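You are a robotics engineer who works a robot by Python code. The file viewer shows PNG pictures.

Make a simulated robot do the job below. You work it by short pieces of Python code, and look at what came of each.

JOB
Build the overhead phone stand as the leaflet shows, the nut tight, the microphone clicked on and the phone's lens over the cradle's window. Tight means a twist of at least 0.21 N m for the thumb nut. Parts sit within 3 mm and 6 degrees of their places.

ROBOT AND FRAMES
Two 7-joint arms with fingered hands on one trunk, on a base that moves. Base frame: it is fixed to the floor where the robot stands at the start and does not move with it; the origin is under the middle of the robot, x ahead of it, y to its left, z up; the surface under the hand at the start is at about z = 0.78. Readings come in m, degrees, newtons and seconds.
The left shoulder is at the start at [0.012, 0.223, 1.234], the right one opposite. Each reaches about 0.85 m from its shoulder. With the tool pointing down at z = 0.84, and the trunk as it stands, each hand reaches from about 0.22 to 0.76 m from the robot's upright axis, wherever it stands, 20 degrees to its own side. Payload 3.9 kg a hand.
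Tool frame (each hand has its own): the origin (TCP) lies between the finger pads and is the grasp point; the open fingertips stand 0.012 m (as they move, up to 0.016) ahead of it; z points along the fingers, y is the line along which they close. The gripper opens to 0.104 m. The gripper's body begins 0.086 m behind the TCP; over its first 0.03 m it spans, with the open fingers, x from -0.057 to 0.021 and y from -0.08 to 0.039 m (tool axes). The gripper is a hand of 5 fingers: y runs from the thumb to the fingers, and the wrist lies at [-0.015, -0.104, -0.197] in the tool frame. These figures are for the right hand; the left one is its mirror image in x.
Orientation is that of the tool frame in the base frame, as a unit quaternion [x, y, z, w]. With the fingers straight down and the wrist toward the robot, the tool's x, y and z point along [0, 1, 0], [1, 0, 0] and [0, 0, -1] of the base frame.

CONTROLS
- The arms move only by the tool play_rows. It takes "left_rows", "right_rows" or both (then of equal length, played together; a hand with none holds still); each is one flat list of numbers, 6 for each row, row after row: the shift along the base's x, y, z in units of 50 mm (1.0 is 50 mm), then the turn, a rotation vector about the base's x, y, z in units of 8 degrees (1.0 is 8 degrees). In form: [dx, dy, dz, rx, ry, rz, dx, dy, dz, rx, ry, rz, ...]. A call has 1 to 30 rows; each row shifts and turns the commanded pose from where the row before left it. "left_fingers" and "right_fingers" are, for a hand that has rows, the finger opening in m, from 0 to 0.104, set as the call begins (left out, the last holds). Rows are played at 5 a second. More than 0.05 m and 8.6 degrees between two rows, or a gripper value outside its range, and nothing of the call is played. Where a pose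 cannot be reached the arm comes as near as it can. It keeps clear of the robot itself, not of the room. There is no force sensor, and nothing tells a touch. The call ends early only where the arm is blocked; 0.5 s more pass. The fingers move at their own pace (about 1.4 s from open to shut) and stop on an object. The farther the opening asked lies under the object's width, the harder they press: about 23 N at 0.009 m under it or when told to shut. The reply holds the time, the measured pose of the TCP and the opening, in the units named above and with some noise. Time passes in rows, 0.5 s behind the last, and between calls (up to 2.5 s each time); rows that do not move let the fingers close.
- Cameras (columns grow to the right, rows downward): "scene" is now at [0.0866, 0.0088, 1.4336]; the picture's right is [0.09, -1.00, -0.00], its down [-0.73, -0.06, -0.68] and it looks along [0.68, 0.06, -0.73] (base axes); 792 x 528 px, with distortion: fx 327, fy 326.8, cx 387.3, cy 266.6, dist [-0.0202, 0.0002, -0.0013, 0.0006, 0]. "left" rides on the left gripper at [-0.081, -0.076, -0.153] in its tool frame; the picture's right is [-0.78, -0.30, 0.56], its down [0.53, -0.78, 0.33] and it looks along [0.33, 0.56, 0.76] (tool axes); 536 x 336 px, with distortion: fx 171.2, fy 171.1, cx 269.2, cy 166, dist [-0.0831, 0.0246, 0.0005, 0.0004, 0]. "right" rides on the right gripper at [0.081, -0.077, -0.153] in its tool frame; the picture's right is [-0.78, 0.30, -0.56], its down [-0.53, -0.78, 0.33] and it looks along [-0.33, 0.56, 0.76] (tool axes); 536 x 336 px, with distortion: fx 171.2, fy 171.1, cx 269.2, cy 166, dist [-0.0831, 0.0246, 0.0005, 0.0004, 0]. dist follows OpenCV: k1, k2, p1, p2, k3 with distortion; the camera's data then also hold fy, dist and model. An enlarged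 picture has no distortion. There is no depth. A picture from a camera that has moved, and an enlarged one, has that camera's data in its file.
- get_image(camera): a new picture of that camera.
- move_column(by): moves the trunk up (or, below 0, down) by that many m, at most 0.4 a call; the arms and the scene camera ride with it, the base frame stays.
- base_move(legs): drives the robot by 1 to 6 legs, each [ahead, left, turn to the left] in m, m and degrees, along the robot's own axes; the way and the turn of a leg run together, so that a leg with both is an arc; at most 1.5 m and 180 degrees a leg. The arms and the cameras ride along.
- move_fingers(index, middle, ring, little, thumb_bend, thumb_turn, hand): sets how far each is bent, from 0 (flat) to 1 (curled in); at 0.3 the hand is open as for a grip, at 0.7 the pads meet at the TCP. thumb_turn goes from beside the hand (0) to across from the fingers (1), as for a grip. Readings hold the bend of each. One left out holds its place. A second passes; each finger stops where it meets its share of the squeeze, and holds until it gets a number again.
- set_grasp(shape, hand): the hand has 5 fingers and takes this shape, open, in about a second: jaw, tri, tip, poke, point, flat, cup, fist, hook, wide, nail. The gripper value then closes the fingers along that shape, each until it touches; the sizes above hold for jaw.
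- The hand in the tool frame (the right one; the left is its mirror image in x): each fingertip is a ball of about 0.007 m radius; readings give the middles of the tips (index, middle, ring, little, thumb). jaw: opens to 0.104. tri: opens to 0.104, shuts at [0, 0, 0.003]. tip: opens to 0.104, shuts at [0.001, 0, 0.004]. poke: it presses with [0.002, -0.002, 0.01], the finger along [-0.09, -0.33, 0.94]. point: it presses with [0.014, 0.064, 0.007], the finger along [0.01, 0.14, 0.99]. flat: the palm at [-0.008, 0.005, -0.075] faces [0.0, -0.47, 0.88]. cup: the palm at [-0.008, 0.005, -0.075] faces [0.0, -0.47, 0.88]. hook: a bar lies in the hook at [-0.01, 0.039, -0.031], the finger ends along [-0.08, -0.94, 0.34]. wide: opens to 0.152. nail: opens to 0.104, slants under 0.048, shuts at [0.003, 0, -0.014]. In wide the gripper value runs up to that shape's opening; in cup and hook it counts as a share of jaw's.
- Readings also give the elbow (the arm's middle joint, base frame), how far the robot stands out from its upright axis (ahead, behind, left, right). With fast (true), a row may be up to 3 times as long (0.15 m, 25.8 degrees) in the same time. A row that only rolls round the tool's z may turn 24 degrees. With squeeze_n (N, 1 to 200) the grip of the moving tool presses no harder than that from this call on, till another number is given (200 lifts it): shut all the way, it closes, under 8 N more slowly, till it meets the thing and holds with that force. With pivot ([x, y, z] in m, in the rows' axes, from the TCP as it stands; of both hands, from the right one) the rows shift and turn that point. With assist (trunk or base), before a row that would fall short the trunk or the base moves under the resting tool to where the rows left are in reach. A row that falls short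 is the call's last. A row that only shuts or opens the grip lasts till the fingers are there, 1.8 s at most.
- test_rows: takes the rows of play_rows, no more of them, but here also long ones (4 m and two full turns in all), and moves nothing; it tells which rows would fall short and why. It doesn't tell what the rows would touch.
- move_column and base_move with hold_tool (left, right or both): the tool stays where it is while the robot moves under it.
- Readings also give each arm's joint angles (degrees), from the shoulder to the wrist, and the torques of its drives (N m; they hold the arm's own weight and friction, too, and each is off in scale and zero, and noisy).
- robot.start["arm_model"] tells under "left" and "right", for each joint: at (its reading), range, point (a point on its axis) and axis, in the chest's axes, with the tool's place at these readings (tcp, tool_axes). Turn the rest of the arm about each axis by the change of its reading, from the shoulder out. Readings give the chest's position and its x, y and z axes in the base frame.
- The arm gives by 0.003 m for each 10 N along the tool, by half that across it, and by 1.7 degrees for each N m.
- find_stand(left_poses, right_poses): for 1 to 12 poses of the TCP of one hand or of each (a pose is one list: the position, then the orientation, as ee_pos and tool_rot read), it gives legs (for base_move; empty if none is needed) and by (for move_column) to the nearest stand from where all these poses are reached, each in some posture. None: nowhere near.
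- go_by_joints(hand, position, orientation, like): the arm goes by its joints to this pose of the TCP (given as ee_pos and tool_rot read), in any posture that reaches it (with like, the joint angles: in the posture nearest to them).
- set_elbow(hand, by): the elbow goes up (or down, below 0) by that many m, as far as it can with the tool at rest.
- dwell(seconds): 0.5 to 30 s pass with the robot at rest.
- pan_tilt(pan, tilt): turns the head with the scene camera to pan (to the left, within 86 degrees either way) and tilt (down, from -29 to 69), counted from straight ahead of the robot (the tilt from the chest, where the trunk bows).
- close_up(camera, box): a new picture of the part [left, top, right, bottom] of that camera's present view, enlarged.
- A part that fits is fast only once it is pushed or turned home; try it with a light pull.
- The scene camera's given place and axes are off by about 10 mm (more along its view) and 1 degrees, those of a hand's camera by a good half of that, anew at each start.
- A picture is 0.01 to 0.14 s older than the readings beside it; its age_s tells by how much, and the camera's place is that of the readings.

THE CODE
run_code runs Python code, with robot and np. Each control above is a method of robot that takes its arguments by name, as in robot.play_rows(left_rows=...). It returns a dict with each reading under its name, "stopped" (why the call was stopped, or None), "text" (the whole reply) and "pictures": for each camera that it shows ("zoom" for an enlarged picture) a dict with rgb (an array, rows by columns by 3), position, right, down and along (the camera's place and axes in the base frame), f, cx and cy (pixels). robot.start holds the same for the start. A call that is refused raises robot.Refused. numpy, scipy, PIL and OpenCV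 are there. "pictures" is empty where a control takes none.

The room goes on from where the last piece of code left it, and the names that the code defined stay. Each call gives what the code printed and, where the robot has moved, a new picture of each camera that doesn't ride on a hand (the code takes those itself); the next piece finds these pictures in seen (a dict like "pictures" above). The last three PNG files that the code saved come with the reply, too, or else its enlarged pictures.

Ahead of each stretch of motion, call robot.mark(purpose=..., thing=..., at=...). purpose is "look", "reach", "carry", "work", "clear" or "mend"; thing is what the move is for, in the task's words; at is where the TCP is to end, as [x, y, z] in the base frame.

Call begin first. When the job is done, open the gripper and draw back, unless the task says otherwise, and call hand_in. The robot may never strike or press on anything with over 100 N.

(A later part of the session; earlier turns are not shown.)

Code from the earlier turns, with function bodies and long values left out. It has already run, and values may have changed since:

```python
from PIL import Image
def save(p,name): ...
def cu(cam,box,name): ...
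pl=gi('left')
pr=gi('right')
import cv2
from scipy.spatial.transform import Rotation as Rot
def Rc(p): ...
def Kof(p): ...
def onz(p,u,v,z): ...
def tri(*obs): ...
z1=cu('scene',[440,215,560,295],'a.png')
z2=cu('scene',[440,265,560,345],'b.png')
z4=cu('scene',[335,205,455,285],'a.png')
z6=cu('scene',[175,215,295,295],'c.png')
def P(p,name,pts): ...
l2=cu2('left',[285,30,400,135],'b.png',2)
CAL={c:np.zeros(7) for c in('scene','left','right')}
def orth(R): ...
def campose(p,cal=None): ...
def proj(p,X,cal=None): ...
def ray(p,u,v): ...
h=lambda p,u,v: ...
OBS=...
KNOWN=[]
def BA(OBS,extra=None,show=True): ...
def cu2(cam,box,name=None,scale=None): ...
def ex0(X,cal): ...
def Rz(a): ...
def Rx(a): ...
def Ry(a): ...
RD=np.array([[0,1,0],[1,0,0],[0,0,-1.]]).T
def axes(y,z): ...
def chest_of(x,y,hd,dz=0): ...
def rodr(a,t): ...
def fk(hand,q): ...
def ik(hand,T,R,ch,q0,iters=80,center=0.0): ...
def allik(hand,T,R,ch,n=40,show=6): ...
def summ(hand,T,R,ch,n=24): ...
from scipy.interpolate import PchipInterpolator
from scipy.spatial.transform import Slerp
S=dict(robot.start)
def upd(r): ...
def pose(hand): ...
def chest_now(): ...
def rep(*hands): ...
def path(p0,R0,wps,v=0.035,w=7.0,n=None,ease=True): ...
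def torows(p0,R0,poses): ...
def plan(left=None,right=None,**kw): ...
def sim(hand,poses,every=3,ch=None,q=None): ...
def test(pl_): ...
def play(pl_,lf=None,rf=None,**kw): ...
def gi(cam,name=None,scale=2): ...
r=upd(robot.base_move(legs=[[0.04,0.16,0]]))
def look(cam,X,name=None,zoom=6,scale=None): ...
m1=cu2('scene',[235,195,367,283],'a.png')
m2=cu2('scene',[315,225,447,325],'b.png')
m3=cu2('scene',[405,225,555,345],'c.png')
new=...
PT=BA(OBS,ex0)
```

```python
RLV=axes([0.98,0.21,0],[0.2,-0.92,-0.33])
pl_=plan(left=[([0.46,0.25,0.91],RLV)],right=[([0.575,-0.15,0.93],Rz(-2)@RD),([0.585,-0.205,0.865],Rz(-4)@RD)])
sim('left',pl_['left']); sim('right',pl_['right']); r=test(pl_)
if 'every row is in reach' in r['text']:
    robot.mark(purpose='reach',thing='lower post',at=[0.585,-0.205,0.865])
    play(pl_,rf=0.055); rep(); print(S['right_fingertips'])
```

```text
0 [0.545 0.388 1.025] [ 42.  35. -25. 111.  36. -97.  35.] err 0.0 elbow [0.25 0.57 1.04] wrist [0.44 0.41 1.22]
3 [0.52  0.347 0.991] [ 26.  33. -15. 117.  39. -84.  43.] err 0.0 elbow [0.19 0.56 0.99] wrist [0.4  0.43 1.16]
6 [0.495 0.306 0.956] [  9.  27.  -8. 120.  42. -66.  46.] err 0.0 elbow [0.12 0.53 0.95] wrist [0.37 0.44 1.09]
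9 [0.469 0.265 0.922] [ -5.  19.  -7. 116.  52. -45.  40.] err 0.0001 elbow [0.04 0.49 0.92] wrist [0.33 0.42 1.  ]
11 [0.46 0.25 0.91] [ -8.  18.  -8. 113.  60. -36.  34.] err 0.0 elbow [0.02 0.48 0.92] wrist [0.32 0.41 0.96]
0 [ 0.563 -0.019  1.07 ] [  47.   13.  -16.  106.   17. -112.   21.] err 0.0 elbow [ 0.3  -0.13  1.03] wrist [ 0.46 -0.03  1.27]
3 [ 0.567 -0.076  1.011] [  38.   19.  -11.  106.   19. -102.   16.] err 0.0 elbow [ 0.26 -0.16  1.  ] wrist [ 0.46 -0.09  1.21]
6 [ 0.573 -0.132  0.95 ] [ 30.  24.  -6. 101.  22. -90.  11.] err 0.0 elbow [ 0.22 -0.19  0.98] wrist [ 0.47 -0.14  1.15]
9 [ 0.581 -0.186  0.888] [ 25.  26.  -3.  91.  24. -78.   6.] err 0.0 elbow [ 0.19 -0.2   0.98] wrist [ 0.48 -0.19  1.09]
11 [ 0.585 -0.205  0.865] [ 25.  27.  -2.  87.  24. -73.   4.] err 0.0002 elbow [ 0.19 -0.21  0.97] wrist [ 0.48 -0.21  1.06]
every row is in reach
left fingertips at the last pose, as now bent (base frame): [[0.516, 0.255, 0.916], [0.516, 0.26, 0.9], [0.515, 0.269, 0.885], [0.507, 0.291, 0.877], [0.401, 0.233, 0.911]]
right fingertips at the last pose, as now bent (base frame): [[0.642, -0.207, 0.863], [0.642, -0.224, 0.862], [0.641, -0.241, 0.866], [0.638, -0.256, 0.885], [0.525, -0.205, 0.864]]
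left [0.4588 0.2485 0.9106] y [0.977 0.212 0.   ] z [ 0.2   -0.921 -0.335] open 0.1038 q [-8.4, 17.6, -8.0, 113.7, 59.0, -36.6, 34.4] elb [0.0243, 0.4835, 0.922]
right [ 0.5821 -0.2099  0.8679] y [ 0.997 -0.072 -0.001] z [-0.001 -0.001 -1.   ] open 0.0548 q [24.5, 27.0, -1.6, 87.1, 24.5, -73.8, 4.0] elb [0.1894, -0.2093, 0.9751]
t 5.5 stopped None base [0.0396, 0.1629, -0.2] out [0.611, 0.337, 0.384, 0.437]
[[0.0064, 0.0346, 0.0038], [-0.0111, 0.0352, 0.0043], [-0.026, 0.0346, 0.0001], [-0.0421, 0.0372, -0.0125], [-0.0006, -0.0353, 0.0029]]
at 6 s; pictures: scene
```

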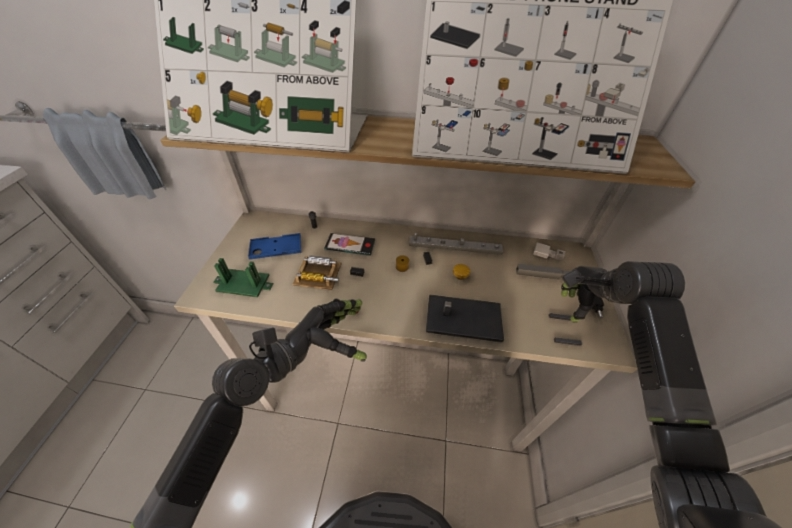

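```python
r=robot.get_image(camera='right'); print(r['text'][:600]); print(S['chest position'],S['chest axes'])
pr2=gi('right','a.png'); pl2=gi('left','b.png')
print(pr2['position'],pl2['position'])
for hd,p in(('right',pr2),('left',pl2)):
    T,R=pose(hd); print(R.T@(p['position']-T))
c1=cu2('scene',[235,195,367,283],'c.png')
```

```text
taken
[0.0129, 0.162, 1.2321] [[1.0, -0.0014, -0.0083], [0.0014, 1.0, 0.0005], [0.0083, -0.0006, 1.0]]
[ 0.5133 -0.1235  1.0189] [0.3607 0.3457 1.0396]
[ 0.081  -0.0751 -0.151 ]
[-0.0828 -0.0753 -0.1523]
at 6 s; pictures: a.png, b.png, c.png
```

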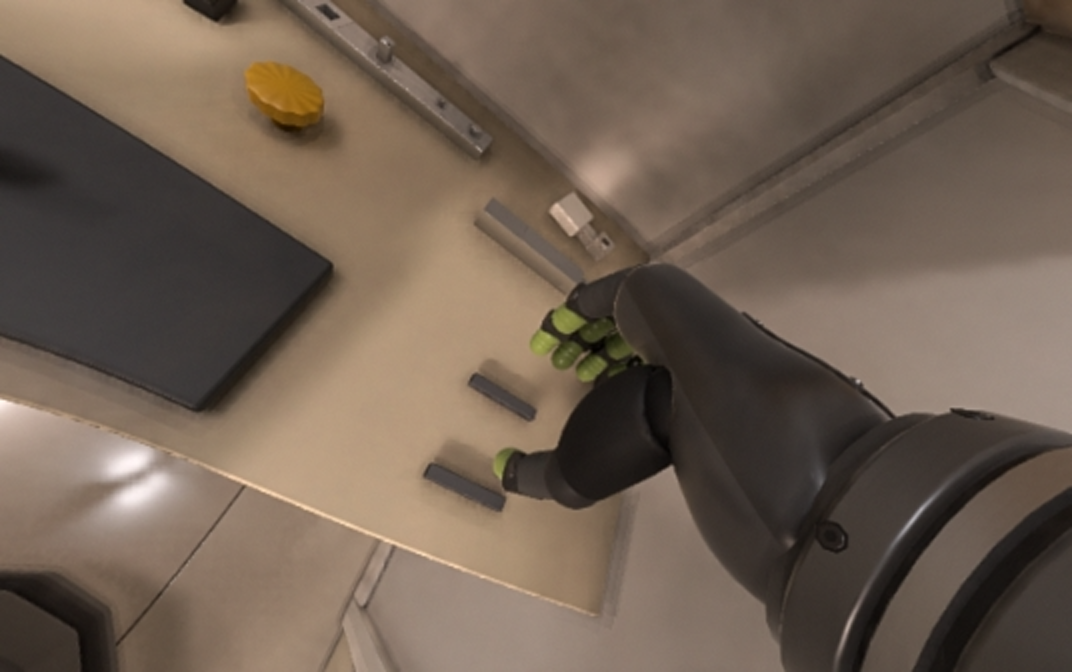

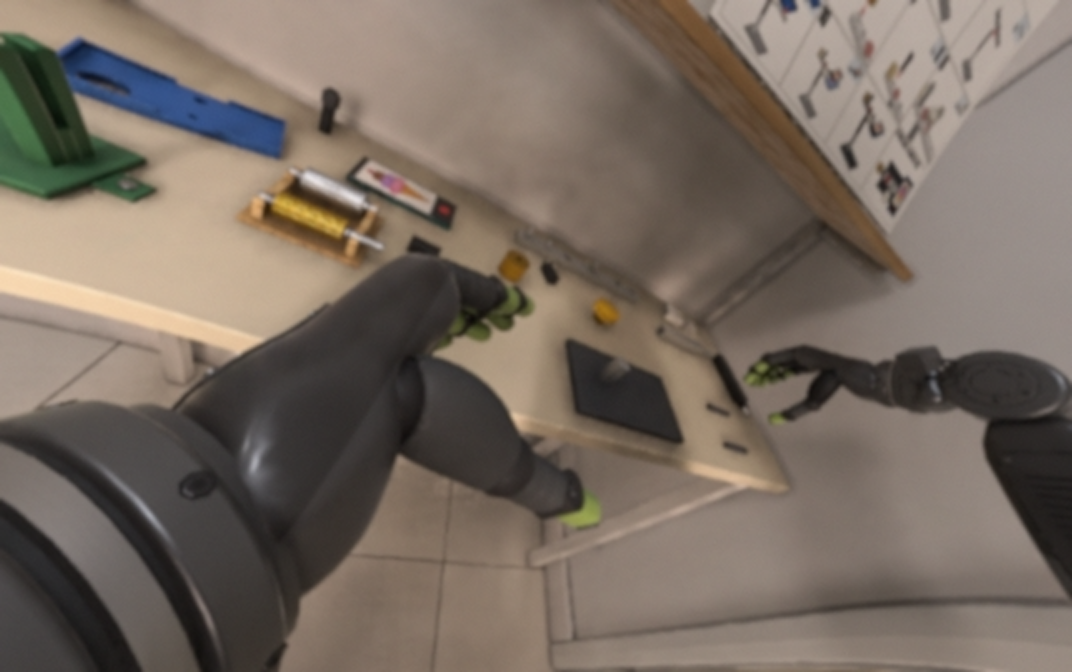

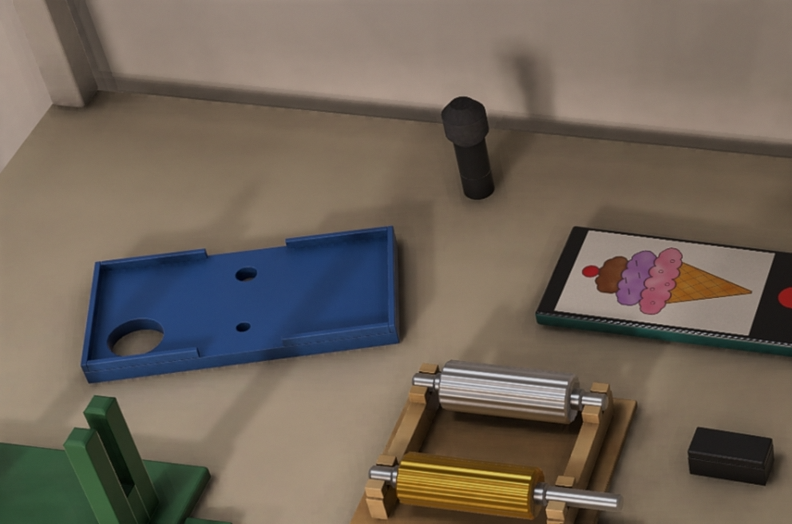

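```python
r4=cu2('right',[115,10,265,100],'a.png',2)
l4=cu2('left',[245,110,365,200],'b.png',2)
l5=cu2('left',[90,35,235,125],'c.png',2)
for p in (r4,l4,l5): print({n:(proj(p,X)*2+.5).round(0).tolist() for n,X in PT.items() if (lambda uv:0<uv[0]<536 and 0<uv[1]<332)(proj(p,X))})
```

```text
{'knob': [194.0, 229.0], 'boomR': [936.0, 447.0], 'boomRn': [899.0, 489.0]}
{'peg': [570.0, 522.0], 'whole': [191.0, 147.0], 'bhole': [366.0, 143.0], 'pin1': [250.0, 24.0], 'knob': [521.0, 326.0], 'bFL': [366.0, 432.0], 'bFR': [707.0, 574.0], 'boomR': [615.0, 263.0], 'boomRn': [628.0, 296.0], 'boomLn': [190.0, 66.0]}
{'btn': [967.0, 516.0], 'cone': [917.0, 488.0]}
at 6 s; pictures: a.png, b.png, c.png
```

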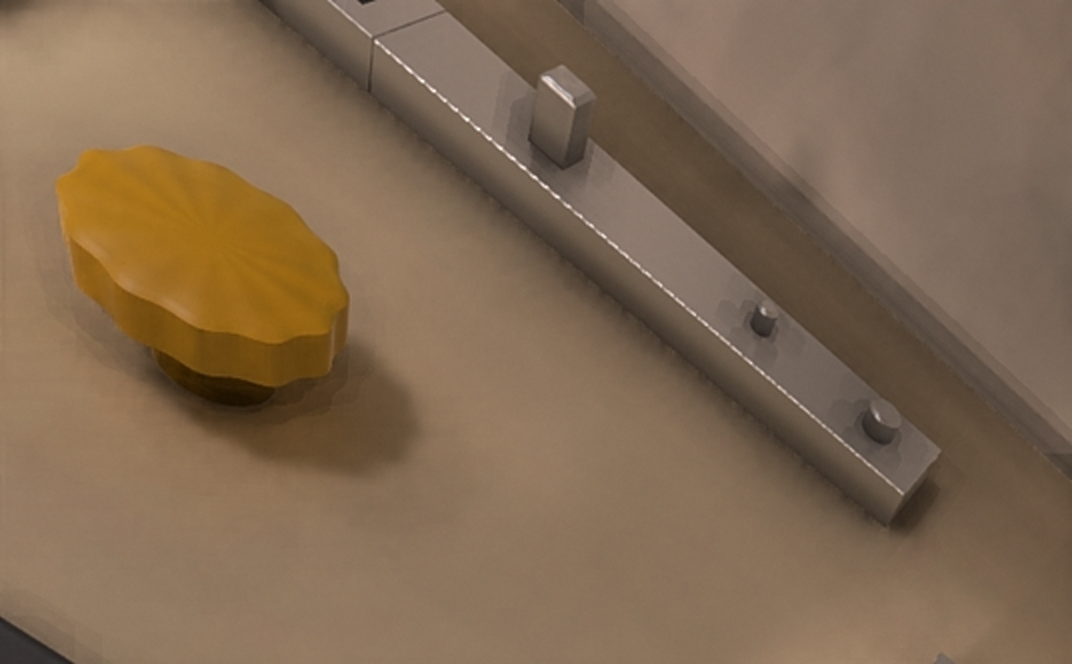

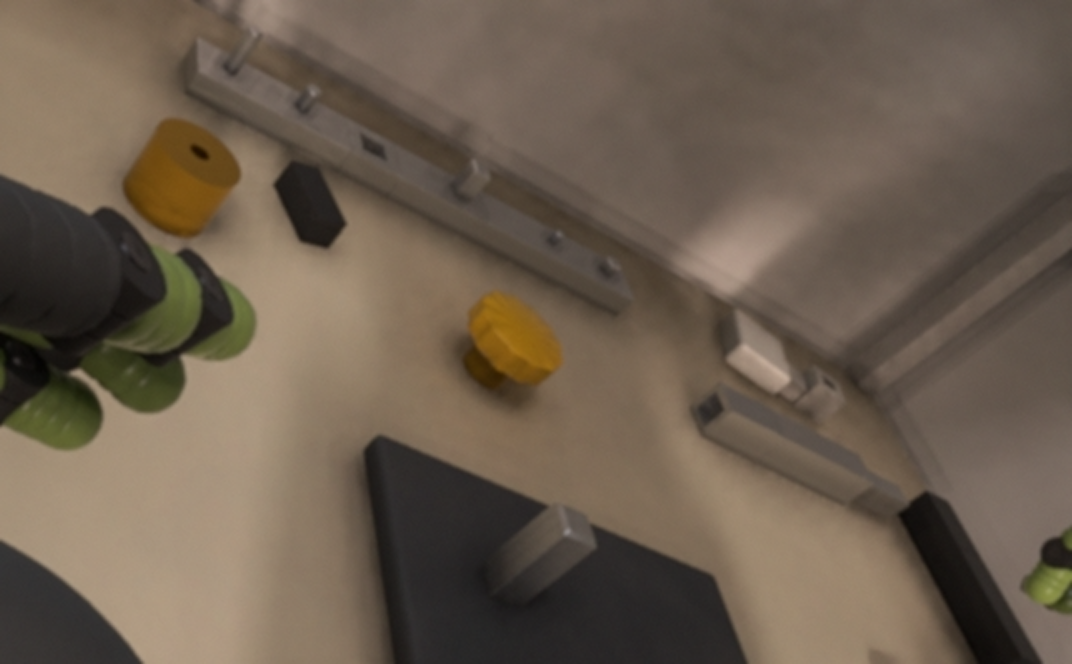

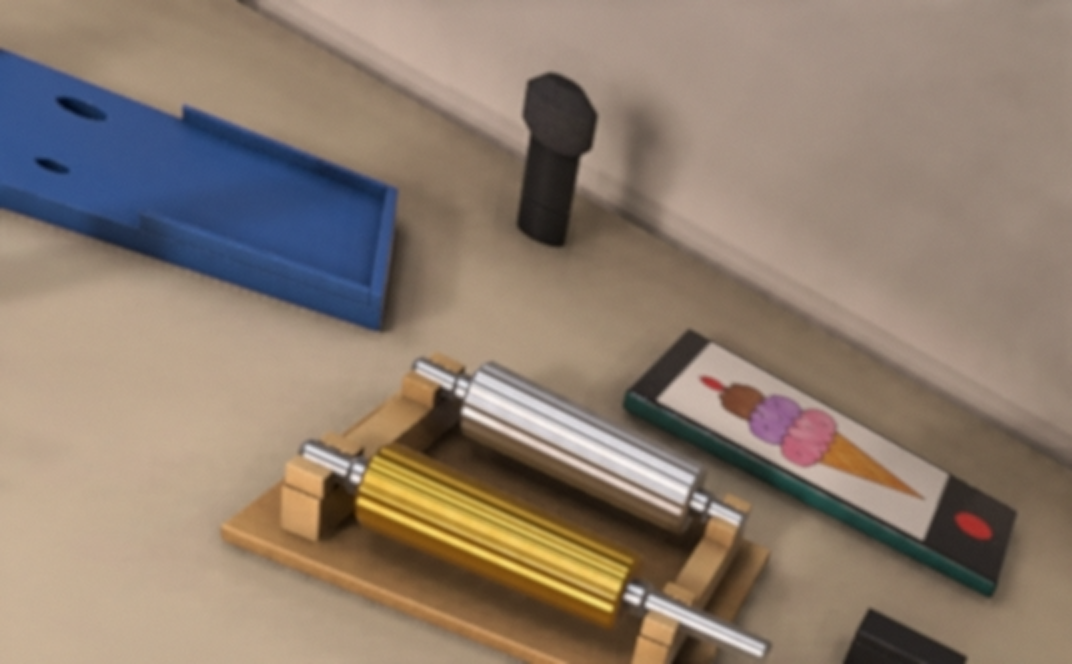

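```python
new={'knob':[h(r4,201,229)],'boomR':[h(r4,941,453)],'boomRn':[h(r4,904,496)],'peg':[h(l4,574,528)],'whole':[h(l4,200,151)],'bhole':[h(l4,374,147)],'pin1':[h(l4,256,33)],
'bFL':[h(l4,380,435)],'bFR':[h(l4,714,575)],'btn':[h(l5,973,526),(c1,787,297)],'cone':[h(l5,925,499),(c1,751.5,292)],
'cbig':[(c1,246,274.5),h(l5,81,108),(z6,362,96)],'csmall':[(c1,243,327.5),h(l5,52,165),(z6,350.5,150)],'cherry':[(c1,590.5,271.5),h(l5,712,384),(m2,150,80.5)],
'sqpeg':[(z4,482,150),h(r4,568,86),(m3,321.5,64),h(l2,522,229)],'bigpin':[(z4,701,188),h(r4,884,411),(m3,472.5,91)]}
for n,o in new.items(): OBS[n]=OBS.get(n,[])+o
PT=BA(OBS,ex0)
robot.mark(purpose='reach',thing='lower post',at=[0.725,-0.21,0.866])
upd(robot.base_move(legs=[[0.14,0,0]])); rep(); print(S['chest position'],S['chest axes'])
```

```text
scene [  0.1  -5.9 -24. ] [0.27 0.68 0.27] -0.0001 sd [2.  2.3 3.7] [0.11 0.12 0.06]
left [-1.3  2.6  3.8] [-0.45 -0.32 -0.11] -0.0001 sd [1.5 2.2 2.8] [0.13 0.11 0.08]
right [4.  2.5 0.9] [ 0.54  0.15 -0.27] -0.0006 sd [1.1 2.7 2.1] [0.12 0.12 0.1 ]
peg [0.5908 0.0584 0.8345] [3.4 0.7 1. ] [1.4, 1.6, 1.9, 0.8, 0.8, 1.6]
whole [0.7532 0.1728 0.8093] [3.5 0.6 1. ] [0.3, 0.6, 0.4, 0.5, 0.5, 0.7, 0.9, 1.2]
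bhole [0.8528 0.0553 0.7947] [3.6 0.6 1. ] [0.2, 0.7, 0.4, 0.4, 0.4, 0.9]
pin1 [0.8571 0.1385 0.8184] [3.6 0.6 1.1] [0.8, 1.0, 0.9, 0.9, 0.4, 0.9]
knob [0.7262 0.0118 0.8134] [3.5 0.7 1.1] [0.7, 0.4, 1.0, 1.4, 2.1, 2.3, 0.6]
stud [ 0.611  -0.3238  0.792 ] [4.1 1.9 3.4] [0.3, 0.9]
nut [0.5899 0.2888 0.7974] [3.7 1.  2. ] [0.1, 0.5, 0.5, 0.2]
btn [0.8273 0.2801 0.7902] [3.8 0.7 1.2] [1.0, 0.0, 0.3, 1.0, 0.4, 5.2]
cone [0.8298 0.301  0.7903] [3.8 0.7 1.2] [0.8, 1.2, 0.8, 0.9, 0.2, 0.6]
lcorner [ 0.7139 -0.2566  1.1265] [6.2 2.8 2.8] [0.0, 0.0]
lbtn [ 0.7254 -0.2304  1.1521] [6.  2.4 2.3] [0.1, 0.2]
shelfback [ 0.8746 -0.3961  1.1227] [7.1 3.6 2.7] [1.1, 5.9]
bFL [0.6482 0.0982 0.7939] [3.4 0.7 0.9] [0.6, 1.2, 0.6, 1.4, 1.0, 1.2]
bFR [ 0.635  -0.0808  0.7941] [3.4 0.7 0.9] [0.2, 1.3, 0.2, 1.2, 1.4]
boomR [ 0.857  -0.1212  0.7946] [3.7 0.7 1.2] [1.1, 0.8, 0.6, 1.3, 0.7]
boomRn [ 0.8283 -0.119   0.7946] [3.6 0.7 1.1] [0.5, 1.7, 0.5, 2.2, 1.2]
boomLn [0.8434 0.156  0.7945] [3.6 0.7 1.2] [0.7, 0.2, 1.2, 0.5, 0.4]
t1 [0.5616 0.4068 0.    ] [4.2 1.6 0.5] [0.5, 0.8, 1.1]
t2 [ 0.5275 -0.045  -0.    ] [4.  1.5 0.5] [0.7, 0.4, 0.4]
cbig [0.8236 0.5614 0.7884] [4.7 1.6 2.3] [0.4, 0.2, 0.4]
csmall [0.7846 0.5503 0.7889] [4.6 1.6 2.4] [0.3, 0.2, 0.3]
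cherry [0.8381 0.3854 0.7906] [4.4 0.9 2.2] [0.2, 0.1, 0.3]
sqpeg [0.8496 0.0004 0.8119] [3.6 0.6 1.1] [0.1, 0.2, 0.6, 0.4]
bigpin [ 0.8416 -0.1023  0.8028] [4.1 0.7 1.8] [0.3, 0.4, 0.6]
left [0.5999 0.249  0.9102] y [ 0.977  0.214 -0.001] z [ 0.201 -0.92  -0.335] open 0.1038 q [-8.4, 17.6, -8.0, 113.7, 59.0, -36.6, 34.4] elb [0.1645, 0.4834, 0.9205]
right [ 0.7263 -0.2114  0.8665] y [ 0.998 -0.069 -0.003] z [-0.003  0.    -1.   ] open 0.0548 q [24.6, 27.0, -1.7, 86.9, 24.5, -73.7, 3.9] elb [0.3326, -0.2073, 0.977]
t 7.4 stopped None base [0.1787, 0.162, -0.2] out [0.613, 0.336, 0.384, 0.438]
[0.1544, 0.1626, 1.2321] [[1.0, 0.0004, -0.0092], [-0.0004, 1.0, 0.0006], [0.0092, -0.0006, 1.0]]
at 7 s; pictures: scene
```

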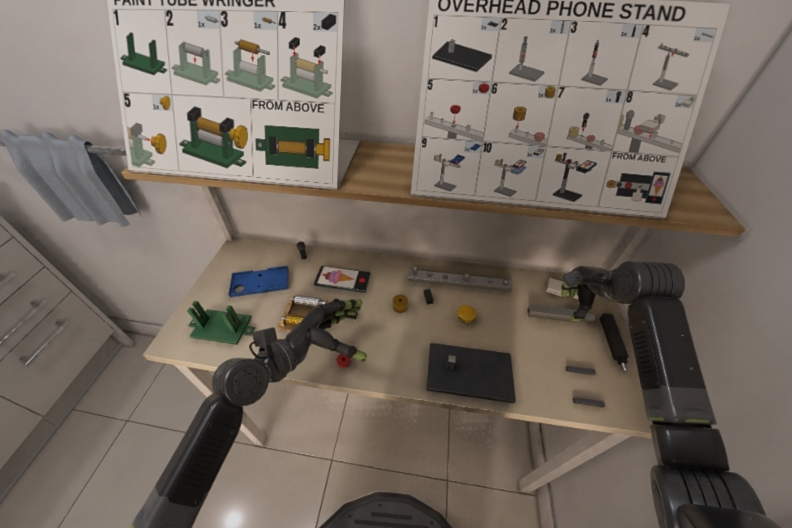

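```python
r5=look('right',[.755,-.19,.79],'a.png',zoom=4)
l6=look('left',[.59,.04,.82],'b.png',zoom=4)
s1=look('scene',[.59,.02,.81],'c.png')
for p,s_ in ((r5,2),(l6,2),(s1,1)): print({n:(proj(p,X)*s_+.5*(s_-1)).round(0).tolist() for n,X in PT.items() if (lambda uv:0<uv[0]<p['rgb'].shape[1] and 0<uv[1]<p['rgb'].shape[0])(proj(p,X))})
```

```text
{}
{'peg': [514.0, 292.0], 'stud': [1003.0, 349.0], 'bFL': [241.0, 122.0], 'bFR': [640.0, 232.0]}
{'peg': [299.0, 220.0], 'bFL': [173.0, 128.0], 'bFR': [645.0, 192.0]}
at 7 s; pictures: a.png, b.png, c.png
```

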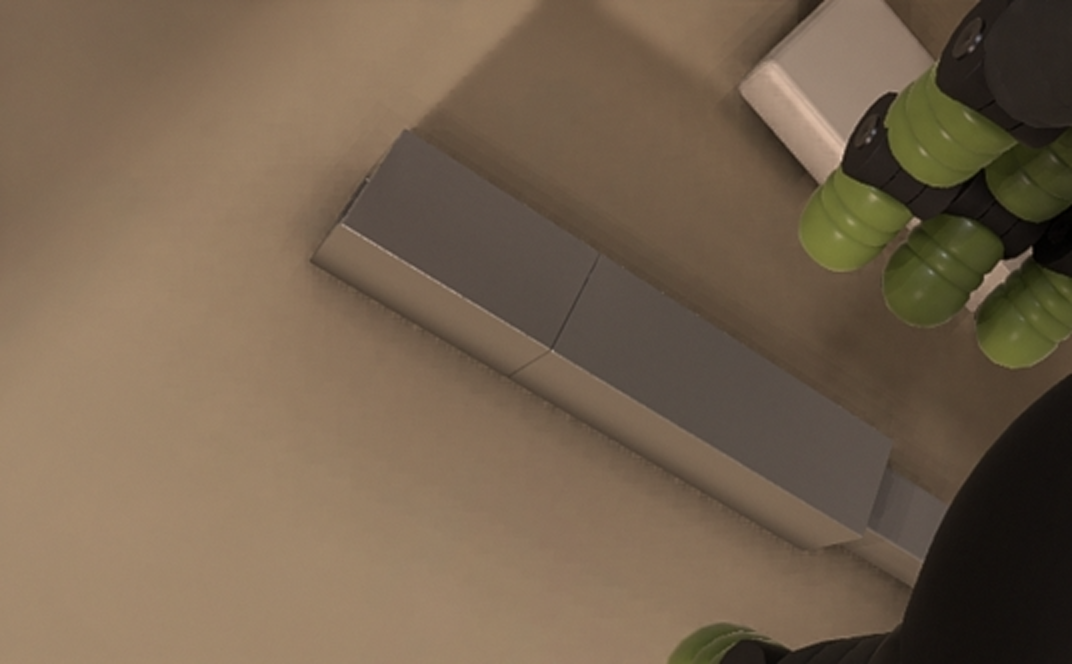

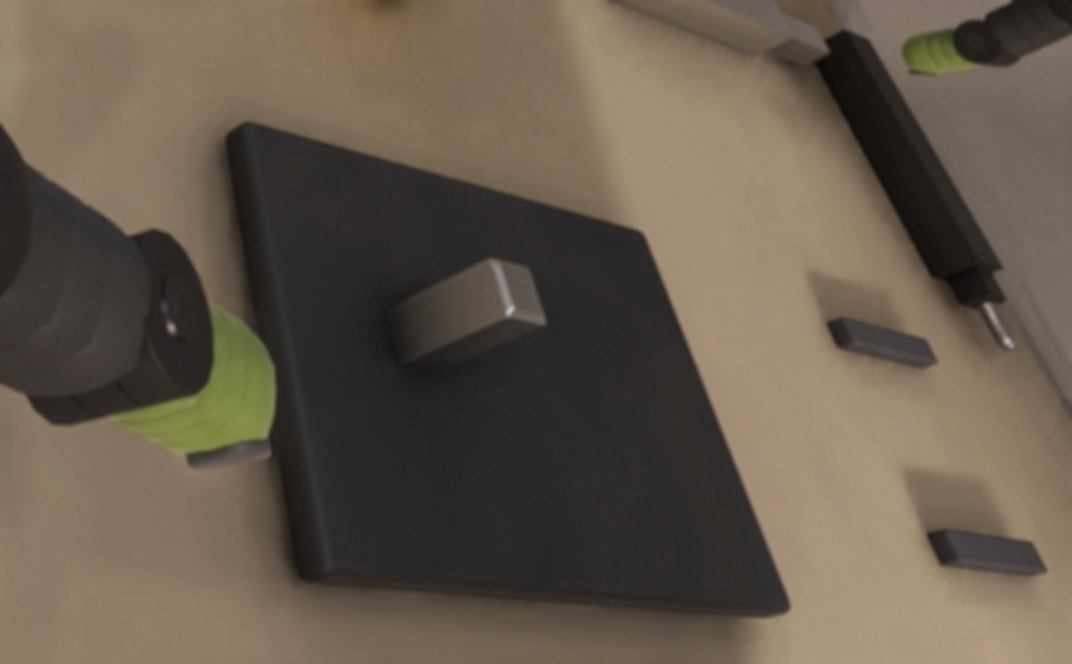

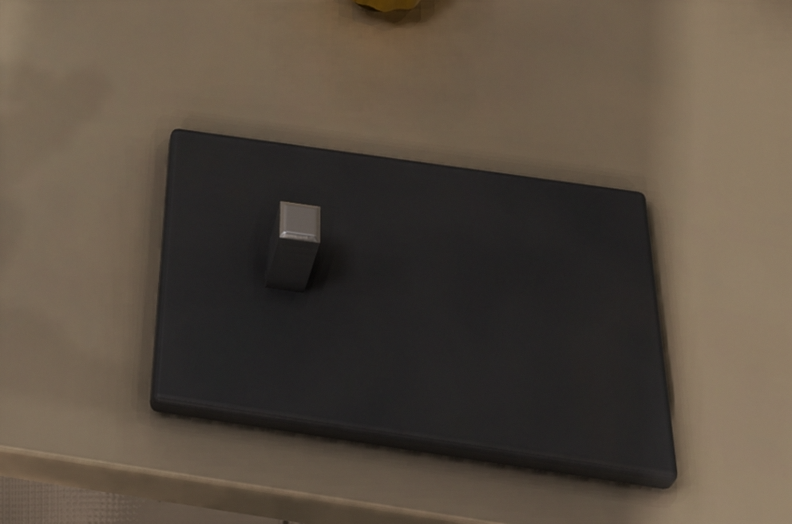

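```python
s2=look('scene',[.72,-.25,.79],'a.png',zoom=5.5)
s3=look('scene',[.82,.04,.79],'b.png')
cu2('scene',[415,95,675,215],'c.png')
for p,s_ in ((s2,1),(s3,1)): print({n:(proj(p,X)*s_+.5*(s_-1)).round(0).tolist() for n,X in PT.items() if (lambda uv:0<uv[0]<p['rgb'].shape[1] and 0<uv[1]<p['rgb'].shape[0])(proj(p,X))})
```

```text
{'stud': [669.0, 500.0], 'bFR': [44.0, 399.0], 'boomR': [45.0, 4.0], 'boomRn': [52.0, 48.0], 'bigpin': [17.0, 15.0]}
{'whole': [89.0, 333.0], 'bhole': [356.0, 196.0], 'pin1': [177.0, 143.0], 'knob': [484.0, 405.0], 'boomR': [747.0, 213.0], 'boomRn': [754.0, 261.0], 'boomLn': [134.0, 198.0], 'sqpeg': [485.0, 183.0], 'bigpin': [715.0, 224.0]}
at 7 s; pictures: a.png, b.png, c.png
```

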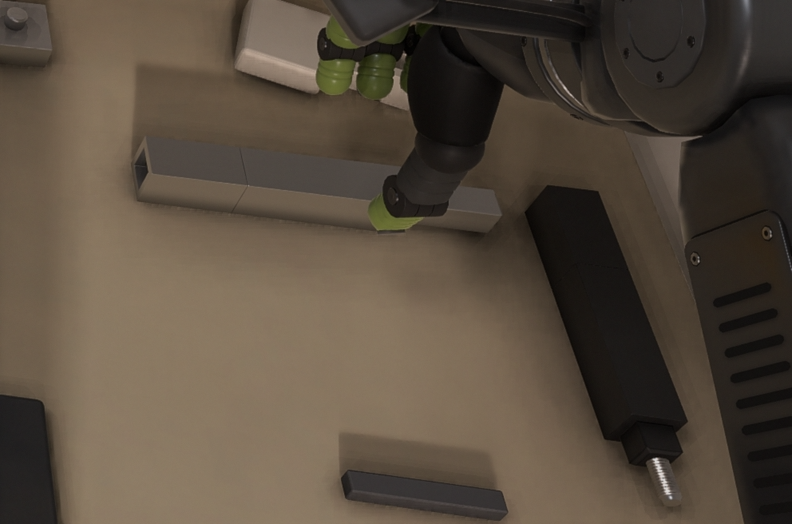

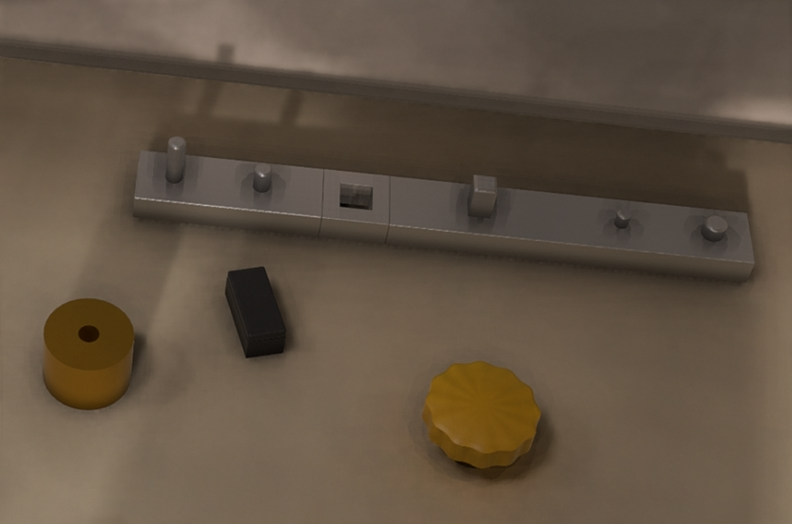

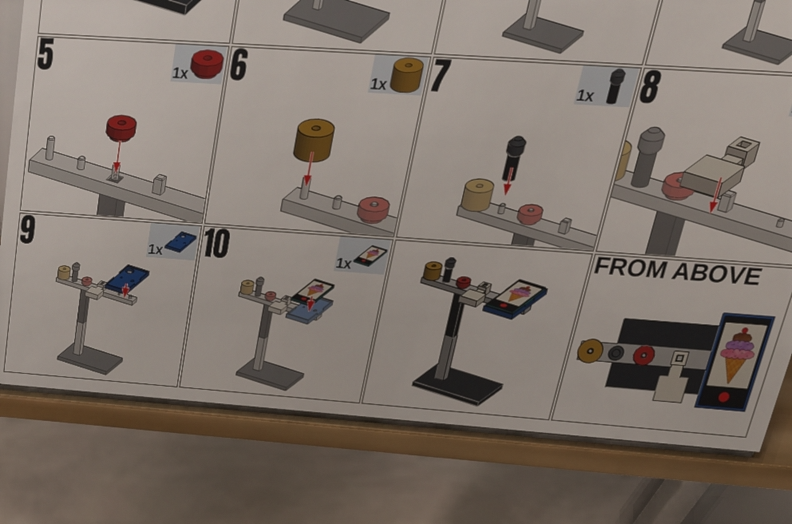

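```python
new={'peg':[(s1,300,219),h(l6,521,292)],'bFL':[(s1,172,128),h(l6,245,121)],'bFR':[(s1,645,192),h(l6,644,232),(s2,44,400)],'stud':[(s2,671,500),h(l6,1010,346)],
'whole':[(s3,88.5,333.5)],'bhole':[(s3,356,196.5)],'pin1':[(s3,176.5,142.5)],'knob':[(s3,483,405)],'boomR':[(s3,747,213)],'boomRn':[(s3,754,261)],'boomLn':[(s3,134,198)],'sqpeg':[(s3,484.5,183)],'bigpin':[(s3,715.5,224)],
'G1':[(z1,122,267),(s2,150,172),h(r5,344,223)],'G2':[(z1,123,236),(s2,145,137),h(r5,406,129)],'G3':[(z1,116,301),(s2,138,201),h(r5,310,261)],
'G4':[(z1,393,294),h(r5,863,537)],'G5':[(z1,391,262),h(r5,894,442)],'G6':[(z1,383,329),h(r5,812,551)],'G7':[(z1,219,277),(s2,247,184),h(r5,552,349)],
'G8':[(s2,502,214),h(l6,828,54)],
'B1':[(z2,568,153),(s2,620,418)],'B2':[(z2,624,158),(s2,687,424),h(l6,1002,266)],'B3':[(z1,587,283),(s2,598,191),h(l6,863,38)],'B4':[(z2,553,185),(s2,607,439),h(l6,934,276)]}
for n,o in new.items(): OBS[n]=OBS.get(n,[])+o
PT=BA(OBS,ex0)
d=lambda a,b:round(float(np.linalg.norm(PT[a]-PT[b]))*1000,1)
print(d('G1','G2'),d('G1','G3'),d('G1','G4'),d('G4','G5'),d('G4','G6'),d('G1','G7'),d('B1','B2'),d('B2','B3'))
```

```text
scene [  1.   -6.  -23.5] [0.25 0.61 0.3 ] -0.0013 sd [1.2 2.1 3. ] [0.07 0.07 0.05]
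left [-2.1  2.1  2.8] [-0.55 -0.27  0.02] 0.0 sd [1.2 2.1 2.5] [0.09 0.09 0.06]
right [3.7 3.  0.6] [ 0.51  0.14 -0.22] -0.0017 sd [0.7 2.6 2. ] [0.07 0.09 0.06]
peg [0.5899 0.0584 0.8354] [3.1 0.6 0.8] [1.1, 1.6, 1.5, 1.2, 1.1, 3.4, 1.2, 0.7]
whole [0.7525 0.1729 0.8096] [3.2 0.5 0.9] [0.4, 0.5, 0.3, 0.6, 0.6, 0.8, 1.0, 1.4, 0.5]
bhole [0.8519 0.0554 0.795 ] [3.2 0.6 1. ] [0.3, 0.7, 0.4, 0.2, 0.3, 0.7, 0.5]
pin1 [0.8565 0.1386 0.8186] [3.3 0.6 1. ] [0.7, 1.1, 0.8, 0.9, 0.3, 1.0, 0.1]
knob [0.7257 0.0121 0.8133] [3.2 0.6 0.9] [0.9, 0.5, 0.9, 1.7, 2.4, 2.0, 0.5, 0.8]
stud [ 0.6091 -0.3226  0.7943] [3.1 0.8 1.1] [1.1, 0.8, 0.7, 0.8]
nut [0.5893 0.289  0.7979] [3.3 0.8 1.9] [0.2, 1.0, 0.6, 0.6]
btn [0.8266 0.2802 0.7906] [3.4 0.6 1.2] [1.0, 0.1, 0.3, 1.1, 0.2, 5.1]
cone [0.8291 0.3011 0.7907] [3.4 0.6 1.2] [0.9, 1.2, 0.9, 1.0, 0.1, 0.6]
lcorner [ 0.7127 -0.2565  1.1267] [5.6 2.3 2.5] [0.1, 0.1]
lbtn [ 0.7244 -0.2304  1.1521] [5.3 1.9 2. ] [0.1, 0.1]
shelfback [ 0.8721 -0.3951  1.1232] [6.5 3.  2.4] [1.1, 5.7]
bFL [0.6474 0.0983 0.7943] [3.1 0.6 0.7] [0.9, 1.1, 0.6, 1.2, 0.8, 0.4, 0.4, 0.4]
bFR [ 0.634  -0.0805  0.7946] [3.1 0.6 0.7] [0.6, 1.4, 0.1, 1.1, 1.3, 0.6, 1.0, 0.1]
boomR [ 0.8561 -0.1211  0.7947] [3.3 0.7 1.1] [1.3, 0.8, 0.6, 1.1, 0.8, 0.1]
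boomRn [ 0.8274 -0.1189  0.7948] [3.3 0.6 1. ] [0.7, 1.8, 0.9, 2.3, 1.4, 0.2]
boomLn [0.8428 0.1561 0.7946] [3.2 0.6 1.1] [0.7, 0.2, 1.1, 0.5, 0.3, 0.2]
t1 [0.5602 0.4079 0.    ] [3.4 1.5 0.5] [0.4, 1.4, 1.4]
t2 [ 0.5257 -0.0443 -0.    ] [3.4 1.4 0.5] [0.3, 0.3, 0.7]
cbig [0.8214 0.5605 0.7904] [4.  1.5 2. ] [0.5, 0.5, 0.4]
csmall [0.7824 0.5496 0.7908] [3.9 1.4 2. ] [0.4, 0.3, 0.3]
cherry [0.8368 0.3854 0.7915] [4.  0.8 2.1] [0.2, 0.1, 0.2]
sqpeg [0.849  0.0005 0.8119] [3.3 0.6 1. ] [0.2, 0.1, 0.6, 0.3, 0.1]
bigpin [ 0.8409 -0.1022  0.8028] [3.4 0.6 1.3] [0.5, 0.4, 0.7, 0.2]
G1 [ 0.7481 -0.146   0.8037] [3.2 0.6 1.2] [0.7, 1.2, 0.7]
G2 [ 0.7696 -0.1481  0.8024] [3.2 0.7 1.5] [1.2, 1.5, 1.0]
G3 [ 0.7467 -0.1461  0.784 ] [3.2 0.6 1.3] [0.4, 0.7, 0.9]
G4 [ 0.7376 -0.2597  0.8066] [3.1 0.9 1.3] [0.4, 0.4]
G5 [ 0.7599 -0.2629  0.8043] [3.2 0.9 1.4] [0.2, 0.2]
G6 [ 0.7382 -0.2614  0.7848] [3.1 0.9 1.4] [0.8, 0.8]
G7 [ 0.7438 -0.1873  0.8053] [3.2 0.8 1.4] [1.4, 0.8, 0.6]
G8 [ 0.7403 -0.3004  0.8003] [3.3 1.2 1.4] [0.4, 1.0]
B1 [ 0.6457 -0.3173  0.7957] [3.6 1.6 2.6] [3.8, 4.2]
B2 [ 0.6389 -0.3357  0.8045] [3.2 0.8 1.1] [0.8, 1.6, 1.8]
B3 [ 0.7556 -0.3468  0.8023] [3.2 0.9 1.1] [0.5, 0.7, 0.5]
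B4 [ 0.6402 -0.3146  0.7844] [3.2 0.8 1.1] [0.9, 0.7, 1.2]
21.7 19.8 114.2 22.7 21.9 41.6 21.5 117.3
at 7 s; pictures: none, as the robot has not moved
```

```python
MS={'left':[],'right':[]}
def addmount(hd,p,Sx):
    T=np.array(Sx[hd+'_ee_pos']);R=Rot.from_quat(Sx[hd+'_tool_rot']).as_matrix()
    MS[hd].append((R.T@(p['position']-T),R.T@orth(Rc(p))))
addmount('left',pl,robot.start);addmount('right',pr,robot.start);addmount('right',r5,S);addmount('left',l6,S)
MO={}
def remount():
    for hd in MS:
        MO[hd]=(np.mean([m[0] for m in MS[hd]],0),orth(np.mean([m[1] for m in MS[hd]],0)))
remount()
for hd in MS: print(hd,[m[0] for m in MS[hd]],MO[hd][1].T)
def toolof(p):
    t,Rm=MO[p['cam']]; R=orth(Rc(p))@Rm.T; return p['position']-R@t,R
T,R=toolof(r5)
for f_ in S['right_fingertips']: print(proj(r5,T+R@np.array(f_))*2+.5)
T,R=toolof(l4)
for f_ in S['left_fingertips']: print(proj(l4,T+R@np.array(f_))*2+.5)
T,R=toolof(l6)
print(proj(l6,T+R@np.array(S['left_fingertips'][4]))*2+.5)
```

```text
left [array([-0.0824, -0.0773, -0.1544]), array([-0.0835, -0.0759, -0.1524])] [[-0.7759 -0.2962  0.5569]
 [ 0.5345 -0.7777  0.331 ]
 [ 0.3351  0.5545  0.7617]]
right [array([ 0.0822, -0.0769, -0.153 ]), array([ 0.0844, -0.0768, -0.1524])] [[-0.7757  0.2953 -0.5577]
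 [-0.5349 -0.7767  0.3326]
 [-0.3349  0.5563  0.7605]]
[840.3976 215.6503]
[922.4036 270.7507]
[1005.1111  313.3639]
[1132.2766  330.1794]
[727.0735 667.0509]
[219.5314 319.9039]
[151.6828 373.375 ]
[ 68.9628 414.1759]
[-67.8597 433.4295]
[ 435.3727 1046.3397]
[211.7384 370.3327]
at 7 s; pictures: none, as the robot has not moved
```

```python
MO['right']=(np.array([0.082,-0.0767,-0.153]),MO['right'][1]); MO['left']=(np.array([-0.082,-0.0765,-0.153]),MO['left'][1])
T,R=toolof(r5)
for f_,uv in zip(S['right_fingertips'],[(843,227),(927,284),(1017,326)]): KNOWN.append((*h(r5,*uv),T+R@np.array(f_),4))
T,R=toolof(l4)
for f_,uv in zip(S['left_fingertips'],[(218,322),(147,374),(63,410)]): KNOWN.append((*h(l4,*uv),T+R@np.array(f_),3))
OBS['B1']=OBS['B1'][:]; del OBS['B1']; del OBS['shelfback']; OBS['btn']=OBS['btn'][:-1]
PT=BA(OBS,ex0,show=False); print(CAL); print({k:PT[k] for k in PT if k[0] in'GB' or k=='peg'})
def cur(hd):
    return toolof(gi(hd))
def pose(hd): return cur(hd)
print(pose('right'))
g0=(PT['G1']+PT['G2'])/2; g1=(PT['G4']+PT['G5'])/2; u=(g1-g0);u[2]=0;u/=np.linalg.norm(u); ang=np.degrees(np.arctan2(u[0],-u[1])); print(g0,g1,ang)
```

```text
{'scene': array([ 0.0014, -0.0061, -0.0221,  0.0053,  0.0096,  0.0055, -0.0006]), 'left': array([-0.0016,  0.0015,  0.0046, -0.0089, -0.0071,  0.0007, -0.0008]), 'right': array([ 0.0028,  0.0015,  0.0023,  0.0096,  0.0031, -0.004 , -0.0024])}
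{'peg': array([0.5913, 0.0591, 0.8351]), 'G1': array([ 0.7499, -0.1452,  0.8029]), 'G2': array([ 0.7714, -0.1473,  0.8016]), 'G3': array([ 0.7485, -0.1453,  0.7831]), 'G4': array([ 0.7396, -0.2589,  0.8055]), 'G5': array([ 0.7619, -0.2622,  0.8032]), 'G6': array([ 0.7402, -0.2606,  0.7837]), 'G7': array([ 0.7457, -0.1865,  0.8043]), 'G8': array([ 0.7421, -0.2995,  0.7993]), 'B2': array([ 0.6409, -0.335 ,  0.8032]), 'B3': array([ 0.7575, -0.346 ,  0.8012]), 'B4': array([ 0.6422, -0.3138,  0.7833])}
(array([ 0.7268, -0.2091,  0.8661]), array([[ 0.0688,  0.9976, -0.0008],
       [ 0.9976, -0.0688, -0.0008],
       [-0.0008, -0.0007, -1.    ]]))
[ 0.7607 -0.1462  0.8022] [ 0.7507 -0.2606  0.8043] -4.957010601522903
at 7 s; pictures: none, as the robot has not moved
```

```python
Tg=g0+u*0.080; Tg[2]=0.797; Rg=Rz(-5)@RD
robot.mark(purpose='reach',thing='lower post',at=Tg.tolist())
play(plan(right=[(Tg+[-0.002,0.001,0.03],Rg),(Tg,Rg)],v=0.02),rf=0.042); rep('right'); print(pose('right')[0],Tg)
r6=look('right',Tg+[0,0.02,0],'a.png',zoom=3); s4=look('scene',Tg,'b.png')
```

```text
right [ 0.7521 -0.2272  0.7974] y [ 0.997 -0.081 -0.001] z [-0.001  0.002 -1.   ] open 0.042 q [27.5, 24.6, -3.2, 69.6, 24.2, -60.1, -1.0] elb [0.3445, -0.1984, 0.9794]
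t 9.1 stopped None base [0.1786, 0.162, -0.2] out [0.634, 0.337, 0.384, 0.455]
[ 0.7521 -0.2272  0.7974] [ 0.7537 -0.2259  0.797 ]
at 9 s; pictures: scene, a.png, b.png
```

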